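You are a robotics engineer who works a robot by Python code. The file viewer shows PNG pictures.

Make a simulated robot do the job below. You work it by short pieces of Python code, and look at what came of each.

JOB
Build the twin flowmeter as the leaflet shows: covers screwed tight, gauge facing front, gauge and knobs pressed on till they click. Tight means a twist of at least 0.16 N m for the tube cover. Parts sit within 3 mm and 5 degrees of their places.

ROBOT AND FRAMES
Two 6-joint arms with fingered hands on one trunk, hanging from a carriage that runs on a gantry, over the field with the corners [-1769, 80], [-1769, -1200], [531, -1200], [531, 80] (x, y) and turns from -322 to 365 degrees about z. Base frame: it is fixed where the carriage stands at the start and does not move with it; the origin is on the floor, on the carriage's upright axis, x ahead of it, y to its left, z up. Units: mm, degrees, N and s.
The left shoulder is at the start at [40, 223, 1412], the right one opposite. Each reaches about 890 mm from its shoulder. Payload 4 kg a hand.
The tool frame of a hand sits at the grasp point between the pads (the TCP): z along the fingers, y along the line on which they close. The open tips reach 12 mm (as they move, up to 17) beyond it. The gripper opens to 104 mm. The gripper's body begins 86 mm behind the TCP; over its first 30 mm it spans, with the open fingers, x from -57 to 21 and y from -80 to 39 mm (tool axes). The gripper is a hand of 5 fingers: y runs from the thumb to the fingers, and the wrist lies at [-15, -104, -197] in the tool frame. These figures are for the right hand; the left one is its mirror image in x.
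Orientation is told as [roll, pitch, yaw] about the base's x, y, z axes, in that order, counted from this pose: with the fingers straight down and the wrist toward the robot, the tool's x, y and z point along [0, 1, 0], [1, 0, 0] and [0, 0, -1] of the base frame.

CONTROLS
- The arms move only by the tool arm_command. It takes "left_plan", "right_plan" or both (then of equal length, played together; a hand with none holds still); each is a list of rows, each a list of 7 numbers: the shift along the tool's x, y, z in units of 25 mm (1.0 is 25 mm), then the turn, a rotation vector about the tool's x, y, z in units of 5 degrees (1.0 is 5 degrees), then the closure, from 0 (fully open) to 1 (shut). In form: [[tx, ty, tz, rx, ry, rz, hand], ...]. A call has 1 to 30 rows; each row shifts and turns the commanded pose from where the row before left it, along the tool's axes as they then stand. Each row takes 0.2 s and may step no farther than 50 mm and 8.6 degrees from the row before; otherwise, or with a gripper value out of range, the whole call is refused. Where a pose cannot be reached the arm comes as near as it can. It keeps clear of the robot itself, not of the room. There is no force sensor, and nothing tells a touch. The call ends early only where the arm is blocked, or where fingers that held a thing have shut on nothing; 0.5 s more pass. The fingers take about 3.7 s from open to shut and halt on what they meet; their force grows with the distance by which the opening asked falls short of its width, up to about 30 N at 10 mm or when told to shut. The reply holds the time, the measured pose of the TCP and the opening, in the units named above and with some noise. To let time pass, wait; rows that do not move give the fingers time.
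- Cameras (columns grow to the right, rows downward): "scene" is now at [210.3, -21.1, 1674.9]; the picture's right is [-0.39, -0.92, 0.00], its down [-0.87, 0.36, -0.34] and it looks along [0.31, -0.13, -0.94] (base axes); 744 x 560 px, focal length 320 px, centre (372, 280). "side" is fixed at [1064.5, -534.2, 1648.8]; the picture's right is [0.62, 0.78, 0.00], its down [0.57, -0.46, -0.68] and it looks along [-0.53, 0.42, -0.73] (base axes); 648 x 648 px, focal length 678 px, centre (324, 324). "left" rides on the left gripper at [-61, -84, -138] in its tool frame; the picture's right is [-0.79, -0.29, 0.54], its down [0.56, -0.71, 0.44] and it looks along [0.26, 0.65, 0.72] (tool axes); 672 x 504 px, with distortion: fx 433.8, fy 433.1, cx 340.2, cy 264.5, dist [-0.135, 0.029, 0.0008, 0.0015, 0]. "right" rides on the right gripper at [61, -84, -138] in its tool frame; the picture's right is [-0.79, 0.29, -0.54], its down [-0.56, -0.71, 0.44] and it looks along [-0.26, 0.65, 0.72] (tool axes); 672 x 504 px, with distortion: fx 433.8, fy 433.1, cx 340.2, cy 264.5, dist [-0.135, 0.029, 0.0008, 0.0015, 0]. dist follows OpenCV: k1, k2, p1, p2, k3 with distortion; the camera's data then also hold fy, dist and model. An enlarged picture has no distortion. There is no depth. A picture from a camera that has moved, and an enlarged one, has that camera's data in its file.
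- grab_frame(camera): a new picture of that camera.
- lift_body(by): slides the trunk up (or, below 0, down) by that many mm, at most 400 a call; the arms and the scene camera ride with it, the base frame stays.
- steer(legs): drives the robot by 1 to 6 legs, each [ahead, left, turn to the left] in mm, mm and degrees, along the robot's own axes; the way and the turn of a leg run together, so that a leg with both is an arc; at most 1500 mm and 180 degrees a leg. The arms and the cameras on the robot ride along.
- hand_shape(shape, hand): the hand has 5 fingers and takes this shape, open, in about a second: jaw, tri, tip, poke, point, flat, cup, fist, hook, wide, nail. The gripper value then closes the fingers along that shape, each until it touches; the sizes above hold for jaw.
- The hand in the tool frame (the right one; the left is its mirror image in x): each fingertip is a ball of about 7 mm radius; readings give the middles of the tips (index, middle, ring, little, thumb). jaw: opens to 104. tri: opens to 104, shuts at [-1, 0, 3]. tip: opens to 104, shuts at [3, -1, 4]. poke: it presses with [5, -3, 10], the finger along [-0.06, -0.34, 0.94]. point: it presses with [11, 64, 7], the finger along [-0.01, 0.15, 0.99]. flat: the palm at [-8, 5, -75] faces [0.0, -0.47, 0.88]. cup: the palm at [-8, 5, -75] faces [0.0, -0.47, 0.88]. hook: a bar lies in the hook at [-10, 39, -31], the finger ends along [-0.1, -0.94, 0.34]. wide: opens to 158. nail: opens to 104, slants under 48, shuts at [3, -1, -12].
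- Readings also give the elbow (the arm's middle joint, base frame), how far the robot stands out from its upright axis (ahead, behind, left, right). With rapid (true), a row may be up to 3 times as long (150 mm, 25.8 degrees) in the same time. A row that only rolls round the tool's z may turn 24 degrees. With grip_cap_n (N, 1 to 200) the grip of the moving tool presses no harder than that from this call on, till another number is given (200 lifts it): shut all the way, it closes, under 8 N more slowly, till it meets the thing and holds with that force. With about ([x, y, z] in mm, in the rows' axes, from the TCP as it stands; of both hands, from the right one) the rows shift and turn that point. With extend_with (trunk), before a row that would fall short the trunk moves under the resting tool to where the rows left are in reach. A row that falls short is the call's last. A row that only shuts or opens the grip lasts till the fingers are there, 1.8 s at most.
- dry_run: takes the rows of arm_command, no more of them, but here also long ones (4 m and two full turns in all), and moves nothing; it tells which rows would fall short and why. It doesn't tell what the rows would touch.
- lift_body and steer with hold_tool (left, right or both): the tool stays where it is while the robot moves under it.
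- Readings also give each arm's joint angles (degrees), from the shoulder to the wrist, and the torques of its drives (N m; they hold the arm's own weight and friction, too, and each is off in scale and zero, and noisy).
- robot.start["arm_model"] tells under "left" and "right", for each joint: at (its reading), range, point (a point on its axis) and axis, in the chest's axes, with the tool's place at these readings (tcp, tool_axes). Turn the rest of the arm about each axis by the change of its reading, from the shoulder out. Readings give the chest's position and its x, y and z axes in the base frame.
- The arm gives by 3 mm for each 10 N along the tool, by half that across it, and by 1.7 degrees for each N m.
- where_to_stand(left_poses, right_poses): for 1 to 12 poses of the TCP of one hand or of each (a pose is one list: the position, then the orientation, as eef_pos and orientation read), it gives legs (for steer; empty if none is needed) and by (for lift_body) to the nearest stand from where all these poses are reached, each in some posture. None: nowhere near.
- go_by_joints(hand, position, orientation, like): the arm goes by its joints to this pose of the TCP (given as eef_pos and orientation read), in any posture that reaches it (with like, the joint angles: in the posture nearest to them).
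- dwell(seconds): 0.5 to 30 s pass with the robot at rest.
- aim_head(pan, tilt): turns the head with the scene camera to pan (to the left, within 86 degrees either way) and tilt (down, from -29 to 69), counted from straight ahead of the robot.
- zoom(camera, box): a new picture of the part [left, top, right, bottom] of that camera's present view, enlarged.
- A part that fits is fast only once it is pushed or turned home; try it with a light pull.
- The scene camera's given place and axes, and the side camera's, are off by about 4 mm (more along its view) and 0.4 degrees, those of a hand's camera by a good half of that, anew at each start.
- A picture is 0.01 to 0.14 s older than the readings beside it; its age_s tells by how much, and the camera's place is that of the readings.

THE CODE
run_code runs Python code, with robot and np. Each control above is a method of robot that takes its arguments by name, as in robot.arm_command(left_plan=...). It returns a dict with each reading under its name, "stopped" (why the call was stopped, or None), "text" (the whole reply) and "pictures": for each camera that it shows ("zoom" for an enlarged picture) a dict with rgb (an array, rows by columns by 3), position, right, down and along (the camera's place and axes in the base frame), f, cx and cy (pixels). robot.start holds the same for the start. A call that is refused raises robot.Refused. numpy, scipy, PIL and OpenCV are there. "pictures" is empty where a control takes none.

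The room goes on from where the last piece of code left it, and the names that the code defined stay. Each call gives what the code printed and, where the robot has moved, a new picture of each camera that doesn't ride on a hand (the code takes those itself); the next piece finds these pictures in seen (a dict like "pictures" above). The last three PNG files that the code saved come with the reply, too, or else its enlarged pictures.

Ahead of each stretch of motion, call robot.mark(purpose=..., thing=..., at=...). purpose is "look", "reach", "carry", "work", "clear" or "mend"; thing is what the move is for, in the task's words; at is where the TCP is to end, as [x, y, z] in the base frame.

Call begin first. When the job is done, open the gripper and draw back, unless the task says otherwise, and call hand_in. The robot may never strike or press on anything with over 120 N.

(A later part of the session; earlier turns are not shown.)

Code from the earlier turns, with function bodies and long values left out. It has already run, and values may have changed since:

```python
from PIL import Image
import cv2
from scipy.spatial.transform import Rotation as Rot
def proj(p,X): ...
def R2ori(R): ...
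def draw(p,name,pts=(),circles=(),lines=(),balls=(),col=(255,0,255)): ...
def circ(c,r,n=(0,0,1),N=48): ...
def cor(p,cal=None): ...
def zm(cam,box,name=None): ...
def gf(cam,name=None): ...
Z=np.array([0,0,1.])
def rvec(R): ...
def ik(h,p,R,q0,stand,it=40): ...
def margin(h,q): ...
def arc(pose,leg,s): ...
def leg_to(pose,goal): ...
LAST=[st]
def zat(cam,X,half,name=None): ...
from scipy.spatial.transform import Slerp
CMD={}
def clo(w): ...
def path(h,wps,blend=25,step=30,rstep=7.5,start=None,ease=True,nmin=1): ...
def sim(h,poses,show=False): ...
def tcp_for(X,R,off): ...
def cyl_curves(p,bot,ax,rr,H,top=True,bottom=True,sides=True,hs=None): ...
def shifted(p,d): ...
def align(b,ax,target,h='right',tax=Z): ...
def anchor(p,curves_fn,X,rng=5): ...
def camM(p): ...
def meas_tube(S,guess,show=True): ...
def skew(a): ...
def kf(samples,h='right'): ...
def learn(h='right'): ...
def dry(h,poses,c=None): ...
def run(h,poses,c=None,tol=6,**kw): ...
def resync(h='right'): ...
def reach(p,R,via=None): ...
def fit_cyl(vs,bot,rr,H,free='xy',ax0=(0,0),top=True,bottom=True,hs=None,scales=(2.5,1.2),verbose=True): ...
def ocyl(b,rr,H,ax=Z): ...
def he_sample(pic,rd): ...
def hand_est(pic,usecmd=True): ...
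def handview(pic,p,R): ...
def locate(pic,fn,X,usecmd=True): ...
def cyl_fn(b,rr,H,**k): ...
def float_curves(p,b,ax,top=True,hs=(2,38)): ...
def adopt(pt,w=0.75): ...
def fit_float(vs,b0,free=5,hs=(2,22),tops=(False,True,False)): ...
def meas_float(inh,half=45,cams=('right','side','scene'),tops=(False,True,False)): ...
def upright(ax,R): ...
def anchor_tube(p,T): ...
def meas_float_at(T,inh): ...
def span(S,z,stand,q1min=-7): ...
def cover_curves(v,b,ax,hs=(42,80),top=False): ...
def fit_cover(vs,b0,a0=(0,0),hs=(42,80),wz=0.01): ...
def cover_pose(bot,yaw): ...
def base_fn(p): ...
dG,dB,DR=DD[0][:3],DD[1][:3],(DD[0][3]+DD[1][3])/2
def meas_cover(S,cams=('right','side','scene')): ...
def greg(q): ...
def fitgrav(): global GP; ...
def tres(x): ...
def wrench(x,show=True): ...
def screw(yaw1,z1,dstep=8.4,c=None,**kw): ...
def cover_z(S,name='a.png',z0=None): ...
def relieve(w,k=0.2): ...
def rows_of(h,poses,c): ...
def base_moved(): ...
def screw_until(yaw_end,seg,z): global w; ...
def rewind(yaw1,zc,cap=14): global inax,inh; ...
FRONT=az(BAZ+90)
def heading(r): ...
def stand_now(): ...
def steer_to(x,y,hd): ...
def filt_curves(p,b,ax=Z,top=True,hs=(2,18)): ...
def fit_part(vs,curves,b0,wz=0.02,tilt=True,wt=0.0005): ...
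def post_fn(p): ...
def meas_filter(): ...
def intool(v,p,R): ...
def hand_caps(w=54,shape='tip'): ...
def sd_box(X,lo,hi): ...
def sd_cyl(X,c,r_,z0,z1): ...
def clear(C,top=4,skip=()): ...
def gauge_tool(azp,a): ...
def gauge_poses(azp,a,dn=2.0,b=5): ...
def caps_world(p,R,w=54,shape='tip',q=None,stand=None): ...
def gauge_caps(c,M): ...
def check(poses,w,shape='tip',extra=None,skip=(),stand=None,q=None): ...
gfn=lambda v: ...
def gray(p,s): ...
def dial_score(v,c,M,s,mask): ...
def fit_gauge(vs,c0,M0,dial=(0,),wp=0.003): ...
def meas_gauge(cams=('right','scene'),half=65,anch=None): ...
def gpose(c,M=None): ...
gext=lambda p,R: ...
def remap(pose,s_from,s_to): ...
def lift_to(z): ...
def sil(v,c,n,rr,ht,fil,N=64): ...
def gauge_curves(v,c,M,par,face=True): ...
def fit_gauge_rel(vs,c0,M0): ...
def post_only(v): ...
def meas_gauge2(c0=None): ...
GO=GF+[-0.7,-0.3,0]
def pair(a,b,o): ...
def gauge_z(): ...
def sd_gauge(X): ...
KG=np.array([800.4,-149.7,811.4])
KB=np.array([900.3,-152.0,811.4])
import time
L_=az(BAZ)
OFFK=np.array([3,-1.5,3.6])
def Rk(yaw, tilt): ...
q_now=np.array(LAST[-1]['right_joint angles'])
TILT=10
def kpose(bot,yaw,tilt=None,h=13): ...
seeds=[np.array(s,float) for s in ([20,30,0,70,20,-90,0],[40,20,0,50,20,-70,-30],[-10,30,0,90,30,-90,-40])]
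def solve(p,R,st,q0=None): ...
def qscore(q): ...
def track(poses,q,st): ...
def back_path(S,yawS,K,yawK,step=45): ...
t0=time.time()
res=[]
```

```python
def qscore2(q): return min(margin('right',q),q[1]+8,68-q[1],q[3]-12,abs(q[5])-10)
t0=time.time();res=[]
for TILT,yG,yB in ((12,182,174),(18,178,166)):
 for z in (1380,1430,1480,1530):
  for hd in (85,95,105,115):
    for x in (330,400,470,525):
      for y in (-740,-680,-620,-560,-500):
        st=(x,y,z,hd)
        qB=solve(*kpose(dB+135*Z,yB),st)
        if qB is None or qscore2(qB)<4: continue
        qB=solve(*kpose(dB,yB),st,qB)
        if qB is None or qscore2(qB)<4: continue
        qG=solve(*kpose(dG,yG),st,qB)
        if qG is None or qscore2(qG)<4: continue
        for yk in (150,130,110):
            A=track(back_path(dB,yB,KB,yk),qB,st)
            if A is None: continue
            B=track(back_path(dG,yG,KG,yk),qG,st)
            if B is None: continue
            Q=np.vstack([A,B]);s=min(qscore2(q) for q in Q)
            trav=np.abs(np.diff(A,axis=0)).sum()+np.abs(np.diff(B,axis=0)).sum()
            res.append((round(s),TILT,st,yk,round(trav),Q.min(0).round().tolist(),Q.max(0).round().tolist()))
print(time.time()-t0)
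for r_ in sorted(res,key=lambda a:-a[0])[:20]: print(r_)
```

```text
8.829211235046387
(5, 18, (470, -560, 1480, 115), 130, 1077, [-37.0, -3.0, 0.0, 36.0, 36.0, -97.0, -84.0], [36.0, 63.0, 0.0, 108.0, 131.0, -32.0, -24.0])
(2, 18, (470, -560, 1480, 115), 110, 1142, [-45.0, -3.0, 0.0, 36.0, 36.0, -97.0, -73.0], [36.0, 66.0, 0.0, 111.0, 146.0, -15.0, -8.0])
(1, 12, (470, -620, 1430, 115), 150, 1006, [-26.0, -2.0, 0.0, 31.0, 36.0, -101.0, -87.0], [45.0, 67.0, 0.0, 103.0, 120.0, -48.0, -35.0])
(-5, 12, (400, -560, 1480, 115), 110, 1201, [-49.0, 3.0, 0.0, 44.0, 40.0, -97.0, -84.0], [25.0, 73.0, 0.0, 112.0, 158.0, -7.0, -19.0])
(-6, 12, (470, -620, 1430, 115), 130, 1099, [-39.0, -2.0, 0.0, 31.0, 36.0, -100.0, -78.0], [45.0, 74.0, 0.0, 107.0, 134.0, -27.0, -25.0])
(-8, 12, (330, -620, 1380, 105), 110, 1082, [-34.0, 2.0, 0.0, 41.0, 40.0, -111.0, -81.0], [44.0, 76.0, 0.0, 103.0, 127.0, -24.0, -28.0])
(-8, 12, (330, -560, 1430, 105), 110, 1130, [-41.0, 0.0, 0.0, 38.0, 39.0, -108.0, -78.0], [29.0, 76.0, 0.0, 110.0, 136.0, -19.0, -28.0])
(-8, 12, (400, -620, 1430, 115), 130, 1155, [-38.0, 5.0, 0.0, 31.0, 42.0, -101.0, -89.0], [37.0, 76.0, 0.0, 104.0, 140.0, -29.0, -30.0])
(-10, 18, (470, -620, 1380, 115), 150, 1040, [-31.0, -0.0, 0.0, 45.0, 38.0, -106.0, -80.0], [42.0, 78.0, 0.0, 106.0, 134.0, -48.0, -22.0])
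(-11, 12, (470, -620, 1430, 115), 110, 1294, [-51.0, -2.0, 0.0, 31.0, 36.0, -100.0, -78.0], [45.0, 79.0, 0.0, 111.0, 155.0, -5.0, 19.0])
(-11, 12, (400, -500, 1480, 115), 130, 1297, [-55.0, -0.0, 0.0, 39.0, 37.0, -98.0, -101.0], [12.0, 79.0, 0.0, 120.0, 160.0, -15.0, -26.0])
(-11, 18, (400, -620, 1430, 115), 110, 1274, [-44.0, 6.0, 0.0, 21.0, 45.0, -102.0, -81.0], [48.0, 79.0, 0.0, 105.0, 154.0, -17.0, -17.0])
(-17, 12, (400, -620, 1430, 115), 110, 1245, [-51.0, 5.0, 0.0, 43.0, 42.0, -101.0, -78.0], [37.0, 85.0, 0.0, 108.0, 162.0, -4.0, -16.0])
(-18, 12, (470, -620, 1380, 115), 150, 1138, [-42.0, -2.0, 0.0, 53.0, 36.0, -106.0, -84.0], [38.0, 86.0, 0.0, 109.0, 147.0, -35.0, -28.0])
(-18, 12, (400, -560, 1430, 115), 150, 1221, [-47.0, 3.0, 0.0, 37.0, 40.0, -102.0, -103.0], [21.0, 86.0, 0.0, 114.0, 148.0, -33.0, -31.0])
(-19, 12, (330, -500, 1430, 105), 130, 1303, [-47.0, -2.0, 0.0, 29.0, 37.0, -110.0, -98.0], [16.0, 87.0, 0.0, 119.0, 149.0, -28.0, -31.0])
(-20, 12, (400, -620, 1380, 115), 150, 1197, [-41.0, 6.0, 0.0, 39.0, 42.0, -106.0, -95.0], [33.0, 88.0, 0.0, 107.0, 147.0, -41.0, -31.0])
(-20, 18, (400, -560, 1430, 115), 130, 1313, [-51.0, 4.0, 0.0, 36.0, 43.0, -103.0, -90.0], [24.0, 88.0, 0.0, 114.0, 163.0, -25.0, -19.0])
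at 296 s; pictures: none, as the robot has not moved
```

```python
def back_path(S,yawS,K,yawK,step=45,rstep=10,H=128,f=0.3,fy=0.3):
    a=kpose(S,yawS);up=kpose(S+H*Z,yawS);k=kpose(K,yawK)
    m=np.array([560.,-45,up[0][2]])
    return [a]+path('right',[up,(m,Rk(yawS+fy*(yawK-yawS),TILT)),(k[0]+55*Z,k[1]),k],[12,60,35],step,rstep,start=a,ease=False)
t0=time.time();res=[]
for TILT,yG,yB in ((14,184,174),):
 for z in (1450,1480,1505,1530):
  for hd in (110,115,120,125):
    for x in (440,480,520):
      for y in (-630,-600,-570,-540,-510):
        st=(x,y,z,hd)
        qB=solve(*kpose(dB,yB),st)
        if qB is None or qscore2(qB)<4: continue
        qG=solve(*kpose(dG,yG),st,qB)
        if qG is None or qscore2(qG)<4: continue
        for yk in (150,135,120):
          for fy in (0.0,0.3):
            A=track(back_path(dB,yB,KB,yk,fy=fy),qB,st)
            if A is None: continue
            B=track(back_path(dG,yG,KG,yk,fy=fy),qG,st)
            if B is None: continue
            Q=np.vstack([A,B]);s=min(qscore2(q) for q in Q)
            trav=np.abs(np.diff(A,axis=0)).sum()+np.abs(np.diff(B,axis=0)).sum()
            res.append((round(s,1),TILT,st,yk,fy,round(trav),Q.min(0).round().tolist(),Q.max(0).round().tolist()))
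print(time.time()-t0)
for r_ in sorted(res,key=lambda a:-a[0])[:20]: print(r_)
```

```text
11.328039407730103
(np.float64(8.3), 14, (480, -510, 1530, 125), 135, 0.0, 1076, [-48.0, 2.0, 0.0, 27.0, 39.0, -89.0, -110.0], [17.0, 60.0, 0.0, 106.0, 149.0, -23.0, -40.0])
(np.float64(8.0), 14, (520, -570, 1505, 125), 150, 0.0, 1001, [-39.0, 2.0, 0.0, 33.0, 39.0, -91.0, -100.0], [35.0, 60.0, 0.0, 100.0, 131.0, -36.0, -41.0])
(np.float64(8.0), 14, (480, -510, 1530, 125), 135, 0.3, 1146, [-49.0, 2.0, 0.0, 27.0, 39.0, -89.0, -110.0], [17.0, 60.0, 0.0, 109.0, 150.0, -21.0, -31.0])
(np.float64(8.0), 14, (520, -540, 1530, 125), 150, 0.0, 1003, [-39.0, 0.0, 0.0, 34.0, 37.0, -89.0, -107.0], [30.0, 55.0, 0.0, 101.0, 130.0, -36.0, -42.0])
(np.float64(8.0), 14, (520, -540, 1530, 125), 150, 0.3, 1044, [-39.0, 0.0, 0.0, 34.0, 37.0, -89.0, -107.0], [30.0, 55.0, 0.0, 103.0, 130.0, -35.0, -36.0])
(np.float64(8.0), 14, (520, -540, 1530, 125), 135, 0.0, 1030, [-43.0, 0.0, 0.0, 37.0, 37.0, -89.0, -99.0], [30.0, 56.0, 0.0, 102.0, 141.0, -23.0, -41.0])
(np.float64(8.0), 14, (520, -540, 1530, 125), 135, 0.3, 1086, [-44.0, 0.0, 0.0, 37.0, 37.0, -89.0, -99.0], [30.0, 56.0, 0.0, 105.0, 141.0, -23.0, -31.0])
(np.float64(7.8), 14, (520, -570, 1505, 125), 150, 0.3, 1043, [-39.0, 2.0, 0.0, 33.0, 39.0, -91.0, -100.0], [35.0, 60.0, 0.0, 102.0, 131.0, -35.0, -35.0])
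(np.float64(7.0), 14, (480, -540, 1530, 120), 120, 0.0, 1053, [-41.0, -1.0, 0.0, 31.0, 37.0, -92.0, -94.0], [33.0, 56.0, 0.0, 99.0, 143.0, -17.0, -40.0])
(np.float64(7.0), 14, (480, -540, 1530, 120), 120, 0.3, 1118, [-42.0, -1.0, 0.0, 31.0, 37.0, -91.0, -94.0], [33.0, 56.0, 0.0, 104.0, 143.0, -17.0, -30.0])
(np.float64(6.9), 14, (480, -540, 1505, 120), 150, 0.0, 973, [-36.0, -1.0, 0.0, 35.0, 36.0, -95.0, -105.0], [27.0, 59.0, 0.0, 102.0, 127.0, -40.0, -43.0])
(np.float64(6.9), 14, (480, -540, 1505, 120), 150, 0.3, 1016, [-37.0, -1.0, 0.0, 35.0, 36.0, -95.0, -105.0], [27.0, 60.0, 0.0, 104.0, 127.0, -39.0, -38.0])
(np.float64(6.8), 14, (480, -540, 1505, 120), 135, 0.0, 998, [-42.0, -1.0, 0.0, 45.0, 36.0, -95.0, -96.0], [27.0, 61.0, 0.0, 103.0, 138.0, -27.0, -43.0])
(np.float64(6.5), 14, (480, -540, 1505, 120), 135, 0.3, 1057, [-43.0, -1.0, 0.0, 45.0, 36.0, -95.0, -96.0], [27.0, 62.0, 0.0, 106.0, 138.0, -26.0, -33.0])
(np.float64(6.5), 14, (520, -570, 1505, 125), 135, 0.0, 1035, [-44.0, 2.0, 0.0, 33.0, 39.0, -91.0, -93.0], [35.0, 62.0, 0.0, 101.0, 143.0, -22.0, -40.0])
(np.float64(6.5), 14, (520, -540, 1505, 125), 150, 0.0, 990, [-45.0, -0.0, 0.0, 50.0, 36.0, -92.0, -100.0], [25.0, 62.0, 0.0, 106.0, 136.0, -32.0, -39.0])
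(np.float64(6.2), 14, (520, -570, 1505, 125), 135, 0.3, 1091, [-44.0, 2.0, 0.0, 33.0, 39.0, -91.0, -93.0], [35.0, 62.0, 0.0, 104.0, 143.0, -22.0, -29.0])
(np.float64(6.2), 14, (520, -540, 1505, 125), 150, 0.3, 1033, [-45.0, -0.0, 0.0, 50.0, 36.0, -92.0, -100.0], [25.0, 62.0, 0.0, 108.0, 136.0, -31.0, -32.0])
(np.float64(6.1), 14, (440, -570, 1480, 115), 135, 0.0, 976, [-32.0, -0.0, 0.0, 32.0, 38.0, -100.0, -95.0], [35.0, 62.0, 0.0, 97.0, 127.0, -36.0, -47.0])
(np.float64(5.9), 14, (440, -540, 1505, 115), 120, 0.0, 998, [-40.0, -2.0, 0.0, 40.0, 36.0, -98.0, -90.0], [30.0, 60.0, 0.0, 100.0, 138.0, -21.0, -44.0])
at 296 s; pictures: none, as the robot has not moved
```

```python
res=[];TILT,yG,yB=14,184,174
for z in (1560,):
  for hd in (120,124,128,132):
    for x in (460,490,520):
      for y in (-540,-520,-500,-480,-460):
        st=(x,y,z,hd)
        qB=solve(*kpose(dB,yB),st)
        if qB is None or qscore2(qB)<4: continue
        qG=solve(*kpose(dG,yG),st,qB)
        if qG is None or qscore2(qG)<4: continue
        for yk in (160,150,140):
            A=track(back_path(dB,yB,KB,yk,fy=0.1),qB,st)
            if A is None: continue
            B=track(back_path(dG,yG,KG,yk,fy=0.1),qG,st)
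            if B is None: continue
            Q=np.vstack([A,B]);s=min(qscore2(q) for q in Q)
            trav=np.abs(np.diff(A,axis=0)).sum()+np.abs(np.diff(B,axis=0)).sum()
            res.append((round(float(s),1),st,yk,round(trav),Q.min(0).round().tolist(),Q.max(0).round().tolist()))
for r_ in sorted(res,key=lambda a:-a[0])[:10]: print(r_)
print([l for l in LAST[-1]['text'].split('\n')][:3])
zs=[(x['clock'],x['chest position'][2]) for x in LAST];print(zs[::6])
```

```text
(6.5, (520, -480, 1560, 128), 140, 1086, [-48.0, -2.0, 0.0, 23.0, 35.0, -84.0, -117.0], [17.0, 50.0, 0.0, 108.0, 145.0, -23.0, -38.0])
(5.8, (520, -460, 1560, 132), 140, 1147, [-54.0, 1.0, 0.0, 18.0, 36.0, -81.0, -123.0], [10.0, 51.0, 0.0, 112.0, 154.0, -20.0, -34.0])
(4.7, (520, -460, 1560, 128), 150, 1060, [-48.0, -3.0, 0.0, 24.0, 33.0, -84.0, -121.0], [13.0, 50.0, 0.0, 110.0, 139.0, -29.0, -38.0])
(4.7, (520, -460, 1560, 128), 140, 1081, [-50.0, -3.0, 0.0, 31.0, 33.0, -84.0, -117.0], [13.0, 49.0, 0.0, 110.0, 147.0, -22.0, -38.0])
(4.3, (520, -500, 1560, 124), 140, 1068, [-41.0, -4.0, 0.0, 23.0, 33.0, -86.0, -113.0], [27.0, 49.0, 0.0, 103.0, 134.0, -29.0, -42.0])
(2.7, (520, -480, 1560, 124), 150, 1030, [-41.0, -5.0, 0.0, 23.0, 31.0, -87.0, -118.0], [22.0, 49.0, 0.0, 105.0, 129.0, -35.0, -43.0])
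(2.7, (520, -480, 1560, 124), 140, 1039, [-44.0, -5.0, 0.0, 33.0, 31.0, -87.0, -111.0], [22.0, 49.0, 0.0, 106.0, 137.0, -28.0, -41.0])
['clock: 295.7', 'left_eef_pos: [-581.3, -27.0, 1376.1]', 'left_orientation: [-0.1, 0.1, 134.0]']
[(0.0, 1412.7), (21.7, 1411.9), (31.8, 1411.9), (46.3, 1411.9), (59.3, 1411.9), (73.9, 1411.9), (86.6, 1411.9), (102.3, 1411.9), (113.6, 1412.1), (129.5, 1411.0), (150.7, 1411.8), (161.6, 1412.2), (176.2, 1412.7), (199.7, 1412.1), (227.4, 1412.0), (246.5, 1412.1), (260.5, 1412.1), (275.1, 1412.1), (290.3, 1560.5), (295.7, 1560.3)]
at 296 s; pictures: none, as the robot has not moved
```

```python
S0=stand_now();S1=(520,-478,S0[2],127)
p0,R0_=gpose(GO+[0,0,-1.0])
YKG,YKB=150,140
hov=kpose(KG+[-30,20,190],YKG)   # where the hand is when the drive ends
hv0=remap(hov,S1,S0);print(hv0[0],R2ori(hv0[1]),np.degrees(np.linalg.norm(rvec(hv0[1]@R0_.T))))
w4=[(p0+20*FRONT+12*L_+14*Z,None),(p0+20*FRONT+12*L_+38*Z,None),(p0+6*FRONT+6*L_+75*Z,None),(p0-25*FRONT-15*L_+112*Z,None)]
PA=path('right',w4,8,12,7.5,start=(p0,R0_))
print(len(PA),check(PA,72,'tip',skip=('gauge',)),check(PA[2:],72,'tip'))
PB=path('right',[hv0],8,30,8,start=PA[-1])
print(len(PB))
Q=track(PA+PB,q_now,S0)
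if Q is None: sim('right',PA+PB,True)
else:
    for (p,R),q in zip(PA+PB,Q): print(p,R2ori(R),q,clear(caps_world(p,R,72,'tip',q,S0),2))
```

```text
[ 169.8   53.2 1017.2] [ 14.   0. 157.] 125.18247445794965
14 [(13.3, 'stems', 'index', 0), (15.3, 'shelf', 'wrist', 7), (16.3, 'stems', 'index', 1), (16.5, 'covG', 'index', 6)] [(10.1, 'gauge', 'index', 3), (11.5, 'gauge', 'index', 4), (11.6, 'gauge', 'index', 2), (13.2, 'gauge', 'index', 1)]
18
[401.  -55.7 928.5] [-83.   42.4  15.8] [-22.1  28.8   0.   53.   24.3 -96.3  41.2] True
[404.3 -46.6 934.3] [-83.   42.4  15.8] [-21.9  29.9   0.   53.1  25.  -96.9  40.6] True
[407.  -39.2 942.1] [-83.   42.4  15.8] [-22.6  31.2   0.   54.7  26.3 -98.   40.7] True
[407.3 -38.3 953.3] [-83.   42.4  15.8] [ -25.3   32.6    0.    59.6   28.5 -100.1   42.2] True
[407.1 -39.3 964.6] [-83.   42.4  15.8] [ -28.2   34.     0.    64.5   30.9 -101.9   44.1] True
[406.3 -43.  975.2] [-83.   42.4  15.8] [ -31.3   35.4    0.    69.4   33.3 -103.3   46.4] True
[405.4 -47.2 985.7] [-83.   42.4  15.8] [ -34.3   36.8    0.    74.    35.7 -104.4   48.7] True
[404.4 -51.5 996.1] [-83.   42.4  15.8] [ -37.2   38.3    0.    78.3   38.2 -105.1   51.1] True
[ 402.1  -57.7 1005.3] [-83.   42.4  15.8] [ -40.1   39.6    0.    82.4   40.4 -105.6   53.5] True
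[ 399.   -65.  1013.3] [-83.   42.4  15.8] [ -42.7   40.6    0.    86.3   42.3 -106.    56. ] True
[ 395.8  -72.4 1021.2] [-83.   42.4  15.8] [ -45.2   41.7    0.    89.9   44.1 -106.1   58.5] True
[ 392.6  -79.8 1029.2] [-83.   42.4  15.8] [ -47.7   42.8    0.    93.4   45.9 -106.    61. ] True
[ 390.4  -85.  1034.8] [-83.   42.4  15.8] [ -49.5   43.6    0.    95.7   47.1 -105.9   62.7] True
[ 389.3  -87.6 1037.6] [-83.   42.4  15.8] [ -50.3   44.     0.    96.9   47.6 -105.8   63.5] True
[ 382.7  -83.3 1036.9] [-80.1  44.8  19.8] [ -51.6   45.     0.    99.6   47.4 -103.6   63. ] True
[ 369.4  -74.8 1035.7] [-73.4  49.1  28.9] [-54.1  47.    0.  104.7  46.9 -98.8  62. ] True
[ 356.1  -66.3 1034.5] [-65.1  52.5  39.6] [-56.9  49.4   0.  109.1  46.1 -93.3  61. ] True
[ 342.9  -57.8 1033.2] [-55.2  54.9  51.8] [-59.8  52.1   0.  113.   45.  -87.1  60.1] True
[ 329.6  -49.3 1032. ] [-44.3  55.8  65. ] [-63.   55.1   0.  116.3  43.6 -80.   59.6] True
[ 316.3  -40.8 1030.8] [-33.2  55.4  78.3] [-66.   58.7   0.  118.9  41.7 -72.   59.6] False
[ 303.1  -32.3 1029.5] [-22.8  53.5  91. ] [-66.   67.1   0.  121.8  39.3 -59.9  64.3] False
[ 289.8  -23.8 1028.3] [-13.9  50.4 102.2] [-66.   93.1   0.  123.8  26.2 -33.2  90.3] False
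[ 276.6  -15.3 1027.1] [ -6.6  46.4 111.9] [-66.   87.5   0.  126.4  23.7 -33.7  82.2] False
[ 263.3   -6.8 1025.9] [ -0.8  41.7 120.1] [-62.7  79.1   0.  130.1  35.5 -34.8  59.8] False
[ 250.     1.7 1024.6] [  3.7  36.5 127.2] [-63.4  75.4   0.  133.7  25.4 -29.7  52.4] False
[ 236.8   10.2 1023.4] [  7.1  30.9 133.3] [-65.1  75.    0.  129.7  19.  -22.4  52.4] False
[ 223.5   18.7 1022.2] [  9.7  25.  138.7] [-66.   79.3   0.  112.4 -26.6 -10.5 102.4] False
[ 210.3   27.2 1020.9] [ 11.6  19.  143.7] [-66.   74.1   0.  107.4 -33.5  -4.  102.4] False
[ 197.    35.7 1019.7] [ 12.9  12.8 148.2] [-66.   66.7   0.  111.   -1.1  -2.9  59.6] False
[ 183.7   44.2 1018.5] [ 13.7   6.6 152.6] [-66.   62.2   0.  105.6 -11.9   7.5  63.3] False
[ 174.5   50.2 1017.6] [ 14.    2.2 155.5] [-66.   59.3   0.  102.4 -12.1  13.   59.1] False
[ 169.8   53.2 1017.2] [ 14.  -0. 157.] [-66.   57.3   0.   99.5 -18.   17.   62.3] False
at 296 s; pictures: none, as the robot has not moved
```

```python
w4=[(p0+20*FRONT+12*L_+14*Z,None),(p0+20*FRONT+12*L_+38*Z,None),(p0+4*FRONT+6*L_+75*Z,None),(p0-35*FRONT-5*L_+118*Z,None)]
PA=path('right',w4,8,12,7.5,start=(p0,R0_))
QA=track(PA,q_now,S0)
print(len(PA),check(PA,72,'tip',skip=('gauge',)),check(PA[2:],72,'tip'),QA[-1])
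leg=leg_to((S0[0],S0[1],S0[3]),(S1[0],S1[1],S1[3]));print(leg)
for s in np.linspace(0,1,11):
    a=arc((S0[0],S0[1],S0[3]),leg,s);st=(a[0],a[1],S0[2],a[2]);p,R=remap(PA[-1],S0,st)
    print(a,p,clear(caps_world(p,R,72,'tip',QA[-1],st),3))
e1=remap(PA[-1],S0,S1)
hG=kpose(KG+45*Z,YKG)
for mid in ([860,-190,930],[830,-170,930],[800,-150,940]):
    mid=np.array(mid,float)
    sl=Slerp([0,1],Rot.from_matrix([e1[1],hG[1]]))
    PB=path('right',[(mid,sl(0.85).as_matrix()),hG],30,30,8,start=e1);Q=track(PB,QA[-1],S1)
    print(mid,len(PB),None if Q is None else (Q.min(0),Q.max(0),np.abs(np.diff(Q,axis=0)).max()))
    if Q is not None: print(check(PB,50,'tip',stand=S1,q=QA[-1]))
PB=path('right',[hG],30,30,8,start=e1);Q=track(PB,QA[-1],S1);print('straight',len(PB),None if Q is None else (Q.min(0),Q.max(0),np.abs(np.diff(Q,axis=0)).max()),check(PB,50,'tip',stand=S1,q=QA[-1]))
```

```text
14 [(13.5, 'stems', 'index', 0), (15.7, 'covG', 'index', 8), (16.0, 'covG', 'index', 6), (16.3, 'covG', 'index', 5)] [(9.8, 'gauge', 'index', 3), (11.1, 'gauge', 'index', 2), (12.4, 'gauge', 'index', 4), (12.9, 'gauge', 'index', 1)] [ -53.7   46.     0.    98.2   49.5 -103.1   64.5]
[-476.380344146831, -325.3101225717325, -6.99519826063343]
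[ -36.4 -327.1  134. ] [ 401.   -95.5 1043.6] [(41.3, 'covG', 'index'), (48.5, 'shelf', 'wrist'), (50.1, 'gauge', 'index')]
[  20.  -339.1  133.3] [ 460.2 -112.9 1043.6] [(29.1, 'covG', 'index'), (62.5, 'shelf', 'wrist'), (76.5, 'cloth', 'wrist')]
[  76.3 -351.8  132.6] [ 519.2 -131.  1043.6] [(50.8, 'covG', 'palm'), (79.5, 'shelf', 'wrist'), (93.5, 'cloth', 'wrist')]
[ 132.4 -365.2  131.9] [ 578.  -149.8 1043.6] [(78.8, 'covG', 'camera'), (97.3, 'shelf', 'wrist'), (108.1, 'gauge', 'camera')]
[ 188.3 -379.3  131.2] [ 636.5 -169.4 1043.6] [(79.0, 'covG', 'camera'), (115.8, 'shelf', 'wrist'), (129.8, 'cloth', 'wrist')]
[ 244.1 -394.1  130.5] [ 694.8 -189.6 1043.6] [(103.4, 'covG', 'camera'), (135.1, 'shelf', 'wrist'), (149.1, 'cloth', 'wrist')]
[ 299.7 -409.5  129.8] [ 752.8 -210.6 1043.6] [(147.9, 'covG', 'camera'), (155.0, 'shelf', 'wrist'), (166.2, 'green', 'index')]
[ 355.1 -425.6  129.1] [ 810.6 -232.2 1043.6] [(168.8, 'green', 'index'), (175.8, 'shelf', 'wrist'), (177.0, 'blue', 'index')]
[ 410.3 -442.4  128.4] [ 868.1 -254.6 1043.6] [(171.3, 'blue', 'index'), (176.9, 'tray', 'index'), (188.2, 'board', 'index')]
[ 465.2 -459.9  127.7] [ 925.4 -277.7 1043.6] [(165.1, 'tray', 'index'), (183.1, 'blue', 'index'), (194.0, 'trayfloor', 'index')]
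[ 520. -478.  127.] [ 982.3 -301.4 1043.6] [(173.9, 'tray', 'index'), (198.8, 'trayfloor', 'index'), (202.5, 'table', 'index')]
[ 860. -190.  930.] 19 None
[ 830. -170.  930.] 18 (array([ -64.1,   40.8,    0. ,   78.8,   30.8, -100.9,  -85.1]), array([-40.9,  47.8,   0. , 112.5, 115.4, -20.4,  63.3]), np.float64(28.44608004029826))
[(33.8, 'green', 'thumb', 17), (40.2, 'green', 'index', 16), (51.5, 'green', 'index', 15), (70.8, 'green', 'index', 14)]
[ 800. -150.  940.] 18 (array([ -61.7,   40.8,    0. ,   78.8,   31.1, -101.1,  -85. ]), array([-41. ,  47.8,   0. , 114.2, 115.4, -23.2,  63.5]), np.float64(31.620992680315744))
[(33.8, 'green', 'thumb', 17), (43.4, 'green', 'index', 16), (58.8, 'green', 'index', 15), (81.0, 'green', 'index', 14)]
straight 18 (array([ -59.1,   39.4,    0. ,   78.8,   30.7, -101.1,  -85.1]), array([-40.9,  45.9,   0. , 109.1, 115.4, -24.3,  63.1]), np.float64(24.871139629163764)) [(33.8, 'green', 'thumb', 17), (36.0, 'green', 'index', 16), (37.9, 'green', 'index', 15), (44.1, 'green', 'index', 14)]
at 296 s; pictures: none, as the robot has not moved
```

```python
robot.mark(purpose='clear',thing='gauge',at=[float(v) for v in PA[-1][0]])
c72=clo(72)
poses=[(p0,R0_),(p0,R0_),(p0,R0_)]+PA
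r=run('right',poses,[1.0]+[c72]*(len(poses)-1),tol=8)
learn()
v1=zat('side',GO,110,'a.png');v2=zat('scene',GO,130,'b.png');v3=gf('right','c.png')
```

```text
t 300.6 stop None | pos [400.7, -94.0, 1042.4] ori [-82.8, 42.2, 15.9] w 75.3
  tips [[8.5, 41.0, 5.4], [-9.7, -4.5, -48.6], [-25.4, -8.1, -56.0], [-42.2, -9.3, -62.3], [-0.6, -43.7, 2.6]]
  q [-53.4, 45.6, 0.0, 97.9, 49.0, -103.3, 64.4] tau [-5.59, 8.33, 0.18, 1.49, -0.47, -0.95, -0.03] chest [-36.3, -327.0, 1560.4] [-35.2, -325.9, 134.1]
  rows 17 margin [9.7, 5.2] err [-0.3  1.5 -1.2] [0.15, -0.13, 0.04]
at 301 s; pictures: scene, side, a.png, b.png, c.png
```

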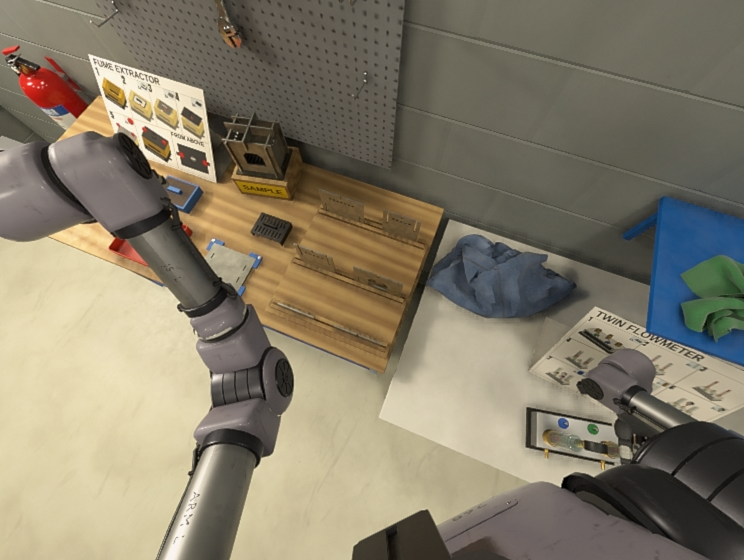

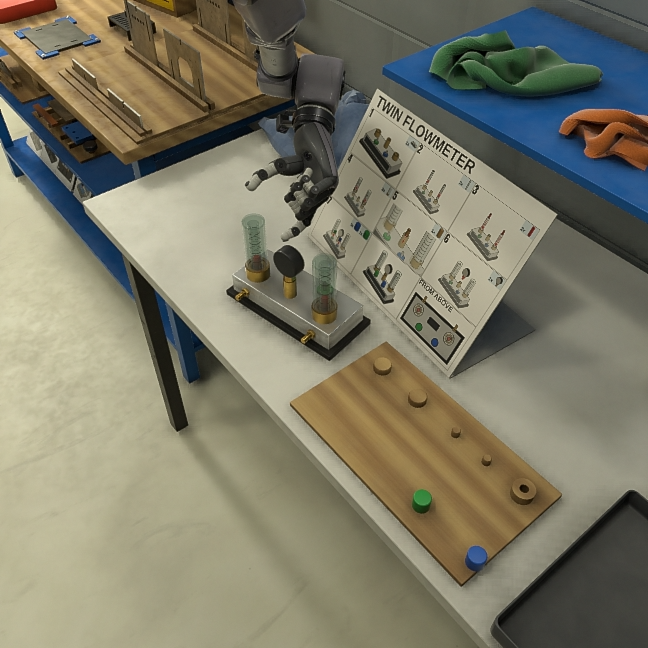

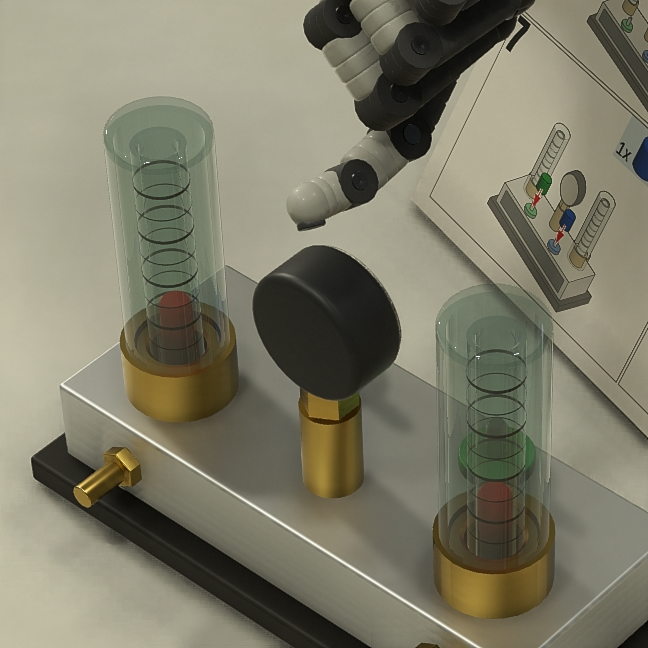

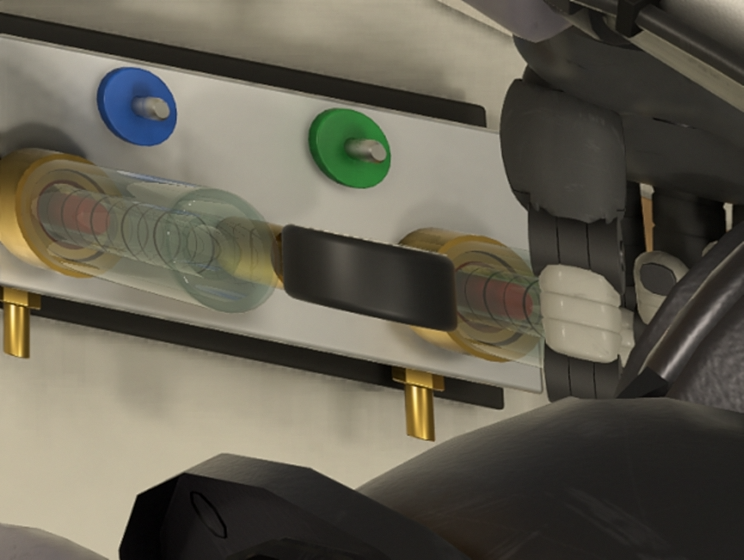

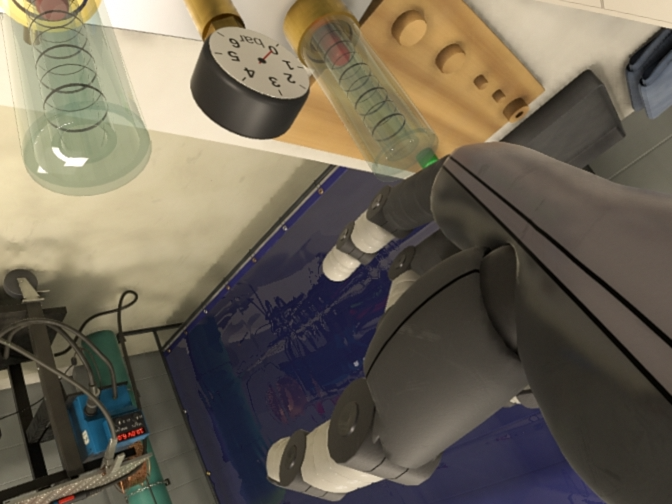

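```python
zm('side',[305,195,385,275],'a.png');zm('side',[390,275,480,365],'b.png');v=zat('scene',(dG+dB)/2,60,'c.png')
print(gauge_z())
```

```text
anchor side [-0.02, -0.06, -0.02] 1.03
  gauge z 925.45
925.449999999995
at 301 s; pictures: a.png, b.png, c.png
```

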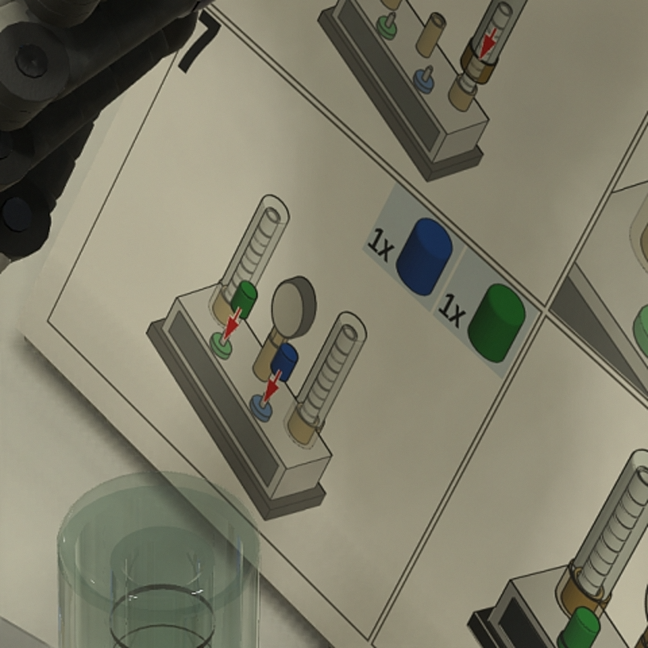

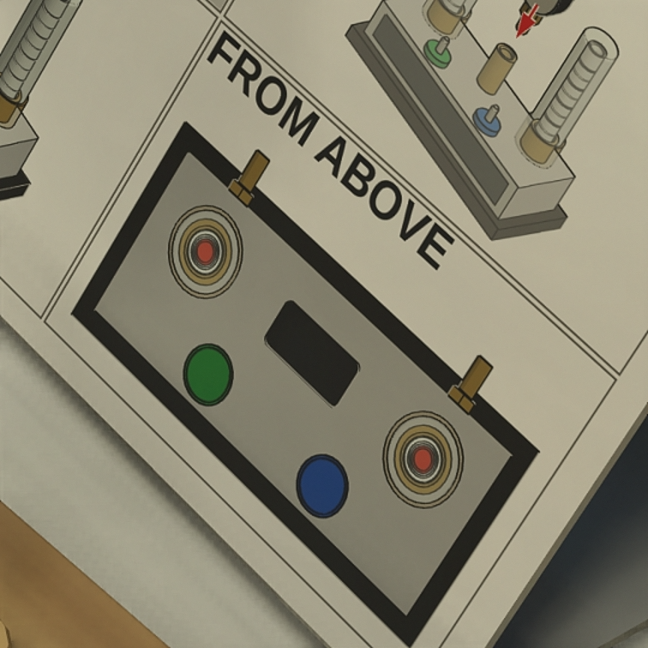

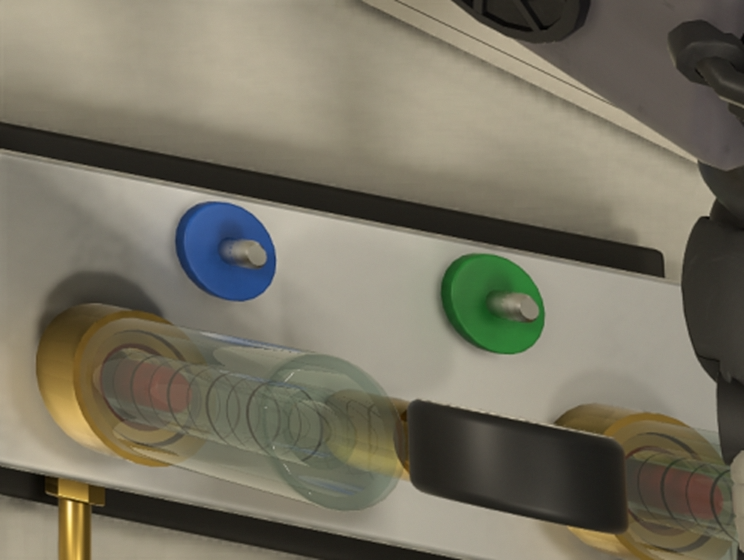

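```python
robot.mark(purpose='reach',thing='green knob',at=[float(v) for v in kpose(KG,YKG)[0]])
r=steer_to(S1[0],S1[1],S1[3]);print(stand_now(),CMD['right'][0])
v=zat('scene',(dG+dB)/2,90,'a.png');v=zat('scene',(KG+KB)/2,100,'b.png')
```

```text
t 304.0 stop None | pos [980.5, -285.2, 1041.5] ori [-82.9, 42.3, 9.3] w 75.3
  tips [[8.5, 41.0, 5.4], [-9.7, -4.5, -48.6], [-25.4, -8.1, -56.0], [-42.2, -9.3, -62.3], [-0.6, -43.7, 2.6]]
  q [-53.3, 45.6, 0.0, 97.8, 49.1, -103.3, 64.3] tau [-5.41, 7.9, 0.0, 1.74, -0.68, -1.03, 0.06] chest [520.8, -467.9, 1561.5] [523.3, -469.8, 127.6]
  extra {}
(520.8, -467.9, 1561.5, np.float64(127.56090652516171)) [ 980.6 -285.3 1041.9]
at 304 s; pictures: scene, side, a.png, b.png
```

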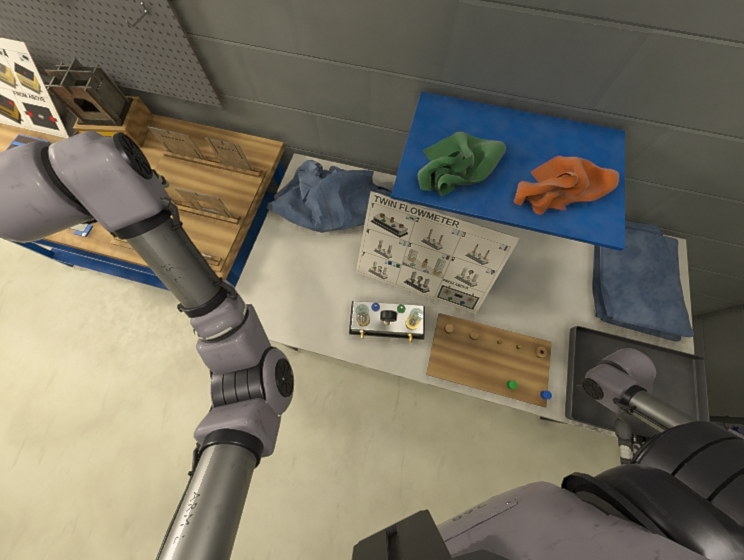

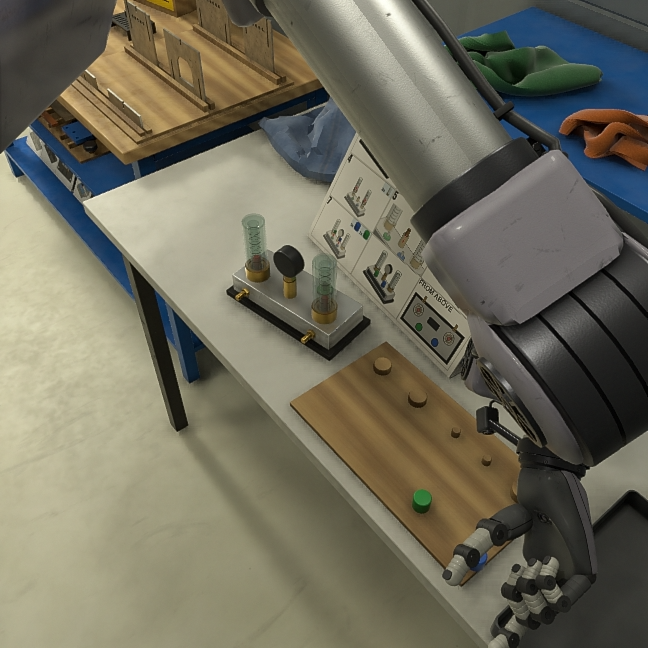

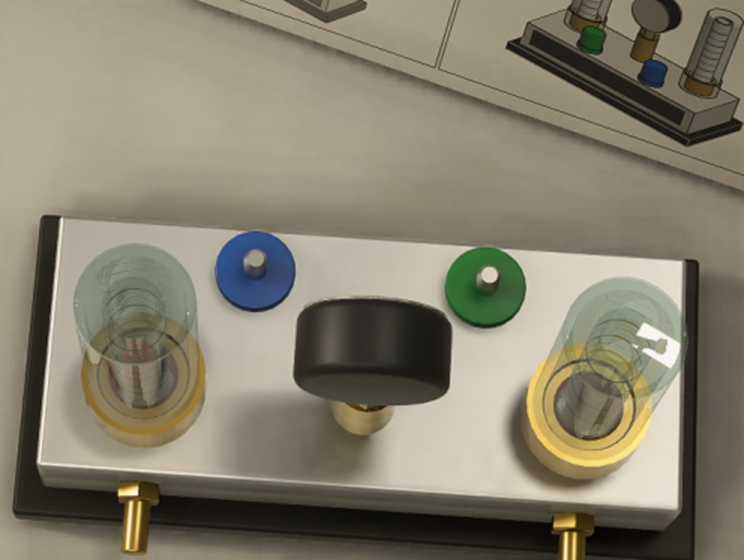

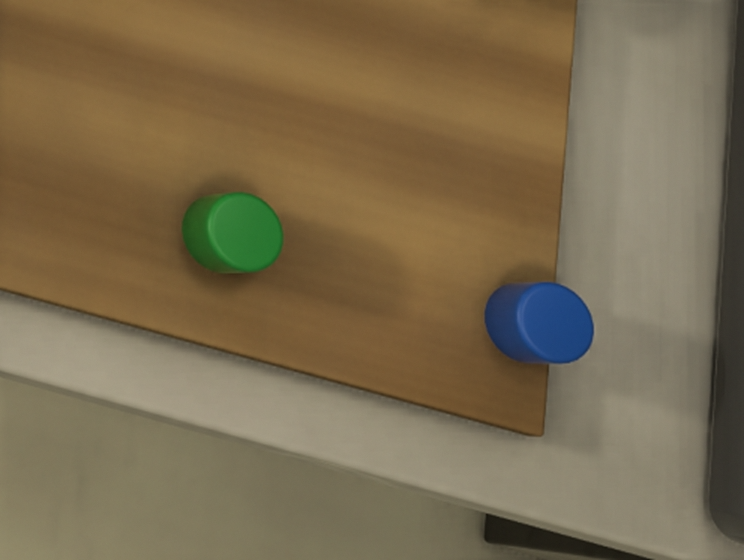

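```python
S1=stand_now()
def stem_curves(p,S,rs=3.75,hs=13.8): return cyl_curves(p,S,Z,rs,hs)
def discs_fn(p): return [circ(dG,DR),circ(dB,DR)]+stem_curves(p,dG)+stem_curves(p,dB)
REFS=zat('scene',(dG+dB)/2,60);REFA=anchor(REFS,discs_fn,(dG+dB)/2,6)
for S in (dG,dB):
    fit_cyl([REFA],S-5.5*Z,DR,5.5,'xyr');fit_cyl([REFA],S,3.75,13.8,'rh')
draw(REFA,'a.png',lines=discs_fn(REFA))
vs=zat('side',KG+10*Z,30);vc=zat('scene',(KG+KB)/2,60)
print(fit_cyl([vs],KG,12.25,21,'xyrh'));fit_cyl([vc],KG,12.25,21,'xyrh');fit_cyl([vc],KB,12.25,21,'xyrh')
draw(vs,'b.png',lines=cyl_curves(vs,KG,Z,12.25,21))
q_now=np.array(LAST[-1]['right_joint angles'])
hG=kpose(KG+32*Z,YKG)
PB=path('right',[(hG[0]+[8,-8,25],Slerp([0,1],Rot.from_matrix([CMD['right'][1],hG[1]]))(0.93).as_matrix()),hG],20,30,6.5)
print(len(PB),sim('right',PB),check(PB,50),dry('right',PB))
Q=track(PB,q_now,S1)
for S,y,K,yk in ((dG,yG,KG,YKG),(dB,yB,KB,YKB)):
    P=back_path(S,y,K,yk,fy=0.1)[::-1];A=track([kpose(KG+50*Z,YKG),kpose((K+KG)/2+50*Z,yk)]+P,Q[-1],S1)[2:];print(A[0],A[-1],A.min(0),A.max(0))
```

```text
anchor scene [-2.72, 1.01, 0.33] 1.19
{'x': 429.4, 'y': -17.23, 'r': 13.81} 1.78
{'r': 2.9, 'h': 14.59} 1.47
{'x': 350.89, 'y': -32.19, 'r': 13.82} 1.67
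{'r': 3.55, 'h': 15.86} 1.05
{'x': 799.83, 'y': -155.52, 'r': 12.31, 'h': 20.68} 0.94
(array([ 799.8, -155.5,  811.4]), array([0., 0., 1.]), np.float64(12.311947337060925), np.float64(20.677084287738367))
{'x': 804.04, 'y': -151.84, 'r': 12.34, 'h': 20.87} 1.0
{'x': 904.15, 'y': -154.22, 'r': 12.35, 'h': 20.8} 1.24
21 (np.float64(7.0), np.float64(20.3)) [(23.0, 'green', 'thumb', 20), (28.1, 'green', 'index', 19), (36.0, 'green', 'index', 18), (43.6, 'green', 'index', 17)] every row is in reach
right fingertips at the last pose, as now bent (base frame): [[761.0, -133.0, 856.0], [817.0, -129.0, 903.0], [828.0, -116.0, 906.0], [839.0, -103.0, 909.0], [841.0, -168.0, 856.0]]
[-32.3  34.4   0.   63.5 116.5 -38.9 -95.5] [ 13.7   5.9   0.   55.8  48.4 -66.8 -71.6] [-44.4   5.9   0.   55.8  45.6 -84.4 -95.5] [ 13.7  42.    0.  106.3 116.5 -30.1 -47.2]
[ -22.9   37.3    0.    28.5  137.5  -55.6 -116.2] [ 15.6  -2.    0.   53.6  40.1 -57.1 -60.3] [ -48.5   -3.     0.    28.5   33.   -79.  -116.2] [ 15.6  49.2   0.  108.9 145.2 -25.2 -38.4]
at 304 s; pictures: scene, side, a.png, b.png
```

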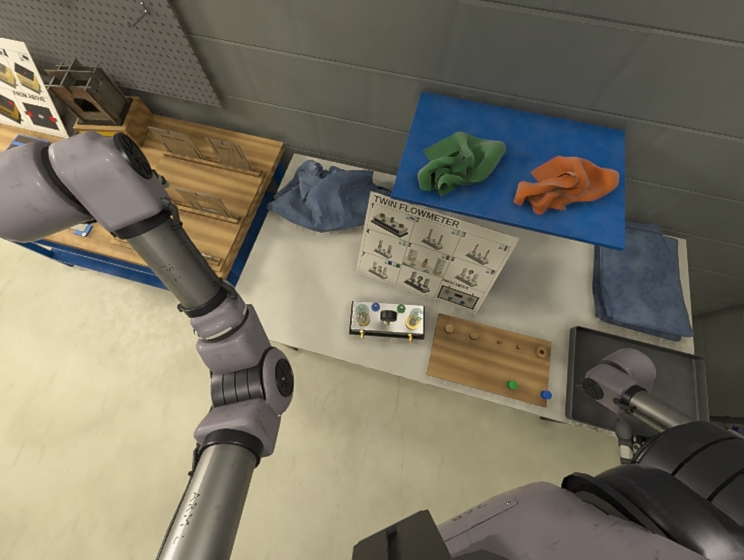

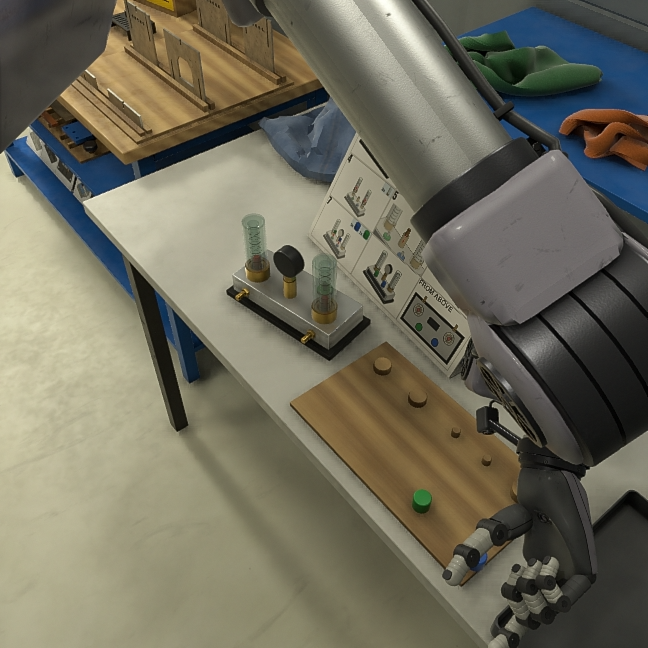

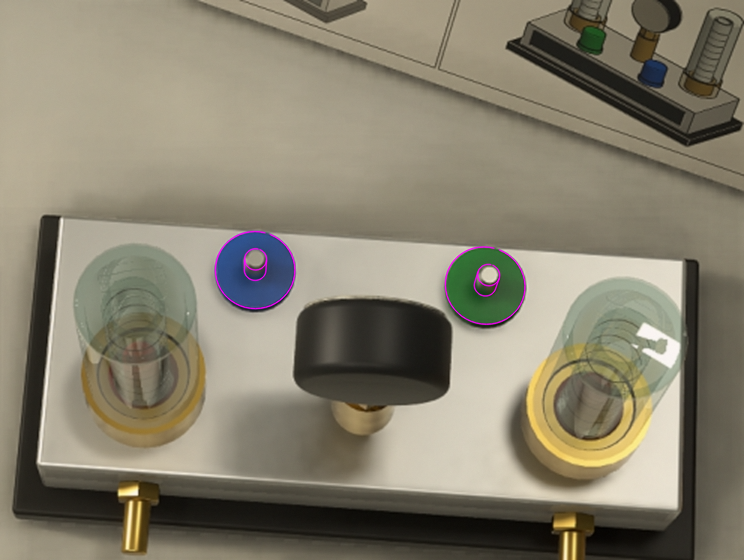

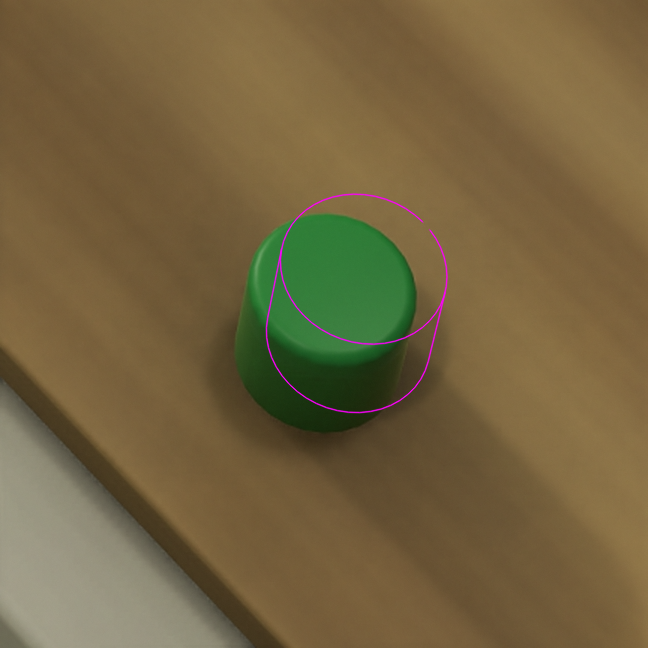

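```python
REFA=anchor(cor(REFS),discs_fn,(dG+dB)/2,6)
for S in (dG,dB):
    fit_cyl([REFA],S-5.5*Z,DR,5.5,'xyr');fit_cyl([REFA],S,3.6,15,'rh')
vs=cor(vs);vc=cor(vc)
fit_cyl([vs],KG,12.25,21,'xyrh');fit_cyl([vc],KG,12.25,21,'xyrh');fit_cyl([vc],KB,12.25,21,'xyrh')
KR,KH=12.3,20.8
draw(vs,'b.png',lines=cyl_curves(vs,KG,Z,KR,KH))
z1=zat('scene',dG+7*Z,10);z2=zat('scene',dB+7*Z,10)
def crop(v,X,half,name,size=600,lines=()):
    u=proj(v,X)[0];d=(X-v['position'])@v['along'];w=half*v['f']/d;k=size/(2*w)
    M=np.array([[k,0,-k*(u[0]-w)+0.5*k-0.5],[0,k,-k*(u[1]-w)+0.5*k-0.5]]);im=cv2.warpAffine(np.asarray(v['rgb']).astype(np.uint8),M,(size,size),flags=cv2.INTER_CUBIC)
    for L in lines:
        uu=(proj(v,np.array(L))-(u-w))*k;cv2.polylines(im,[np.round((uu-0.5)*16).astype(np.int32)],False,(255,0,255),1,cv2.LINE_AA,4)
    Image.fromarray(im).save(name)
crop(REFA,dG+5*Z,20,'c1.png',lines=discs_fn(REFA));crop(REFA,dB+5*Z,20,'c2.png',lines=discs_fn(REFA));pair('c1.png','c2.png','a.png')
```

```text
anchor scene [0.82, -0.64, -0.19] 1.21
{'x': 429.24, 'y': -17.65, 'r': 13.95} 1.76
{'r': 2.89, 'h': 14.95} 1.45
{'x': 350.92, 'y': -32.18, 'r': 13.82} 1.67
{'r': 3.55, 'h': 15.84} 1.07
{'x': 800.49, 'y': -149.71, 'r': 12.35, 'h': 20.65} 0.94
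{'x': 799.78, 'y': -149.37, 'r': 12.31, 'h': 21.08} 1.0
{'x': 899.54, 'y': -151.59, 'r': 12.32, 'h': 20.9} 1.24
at 304 s; pictures: c1.png, c2.png, a.png
```

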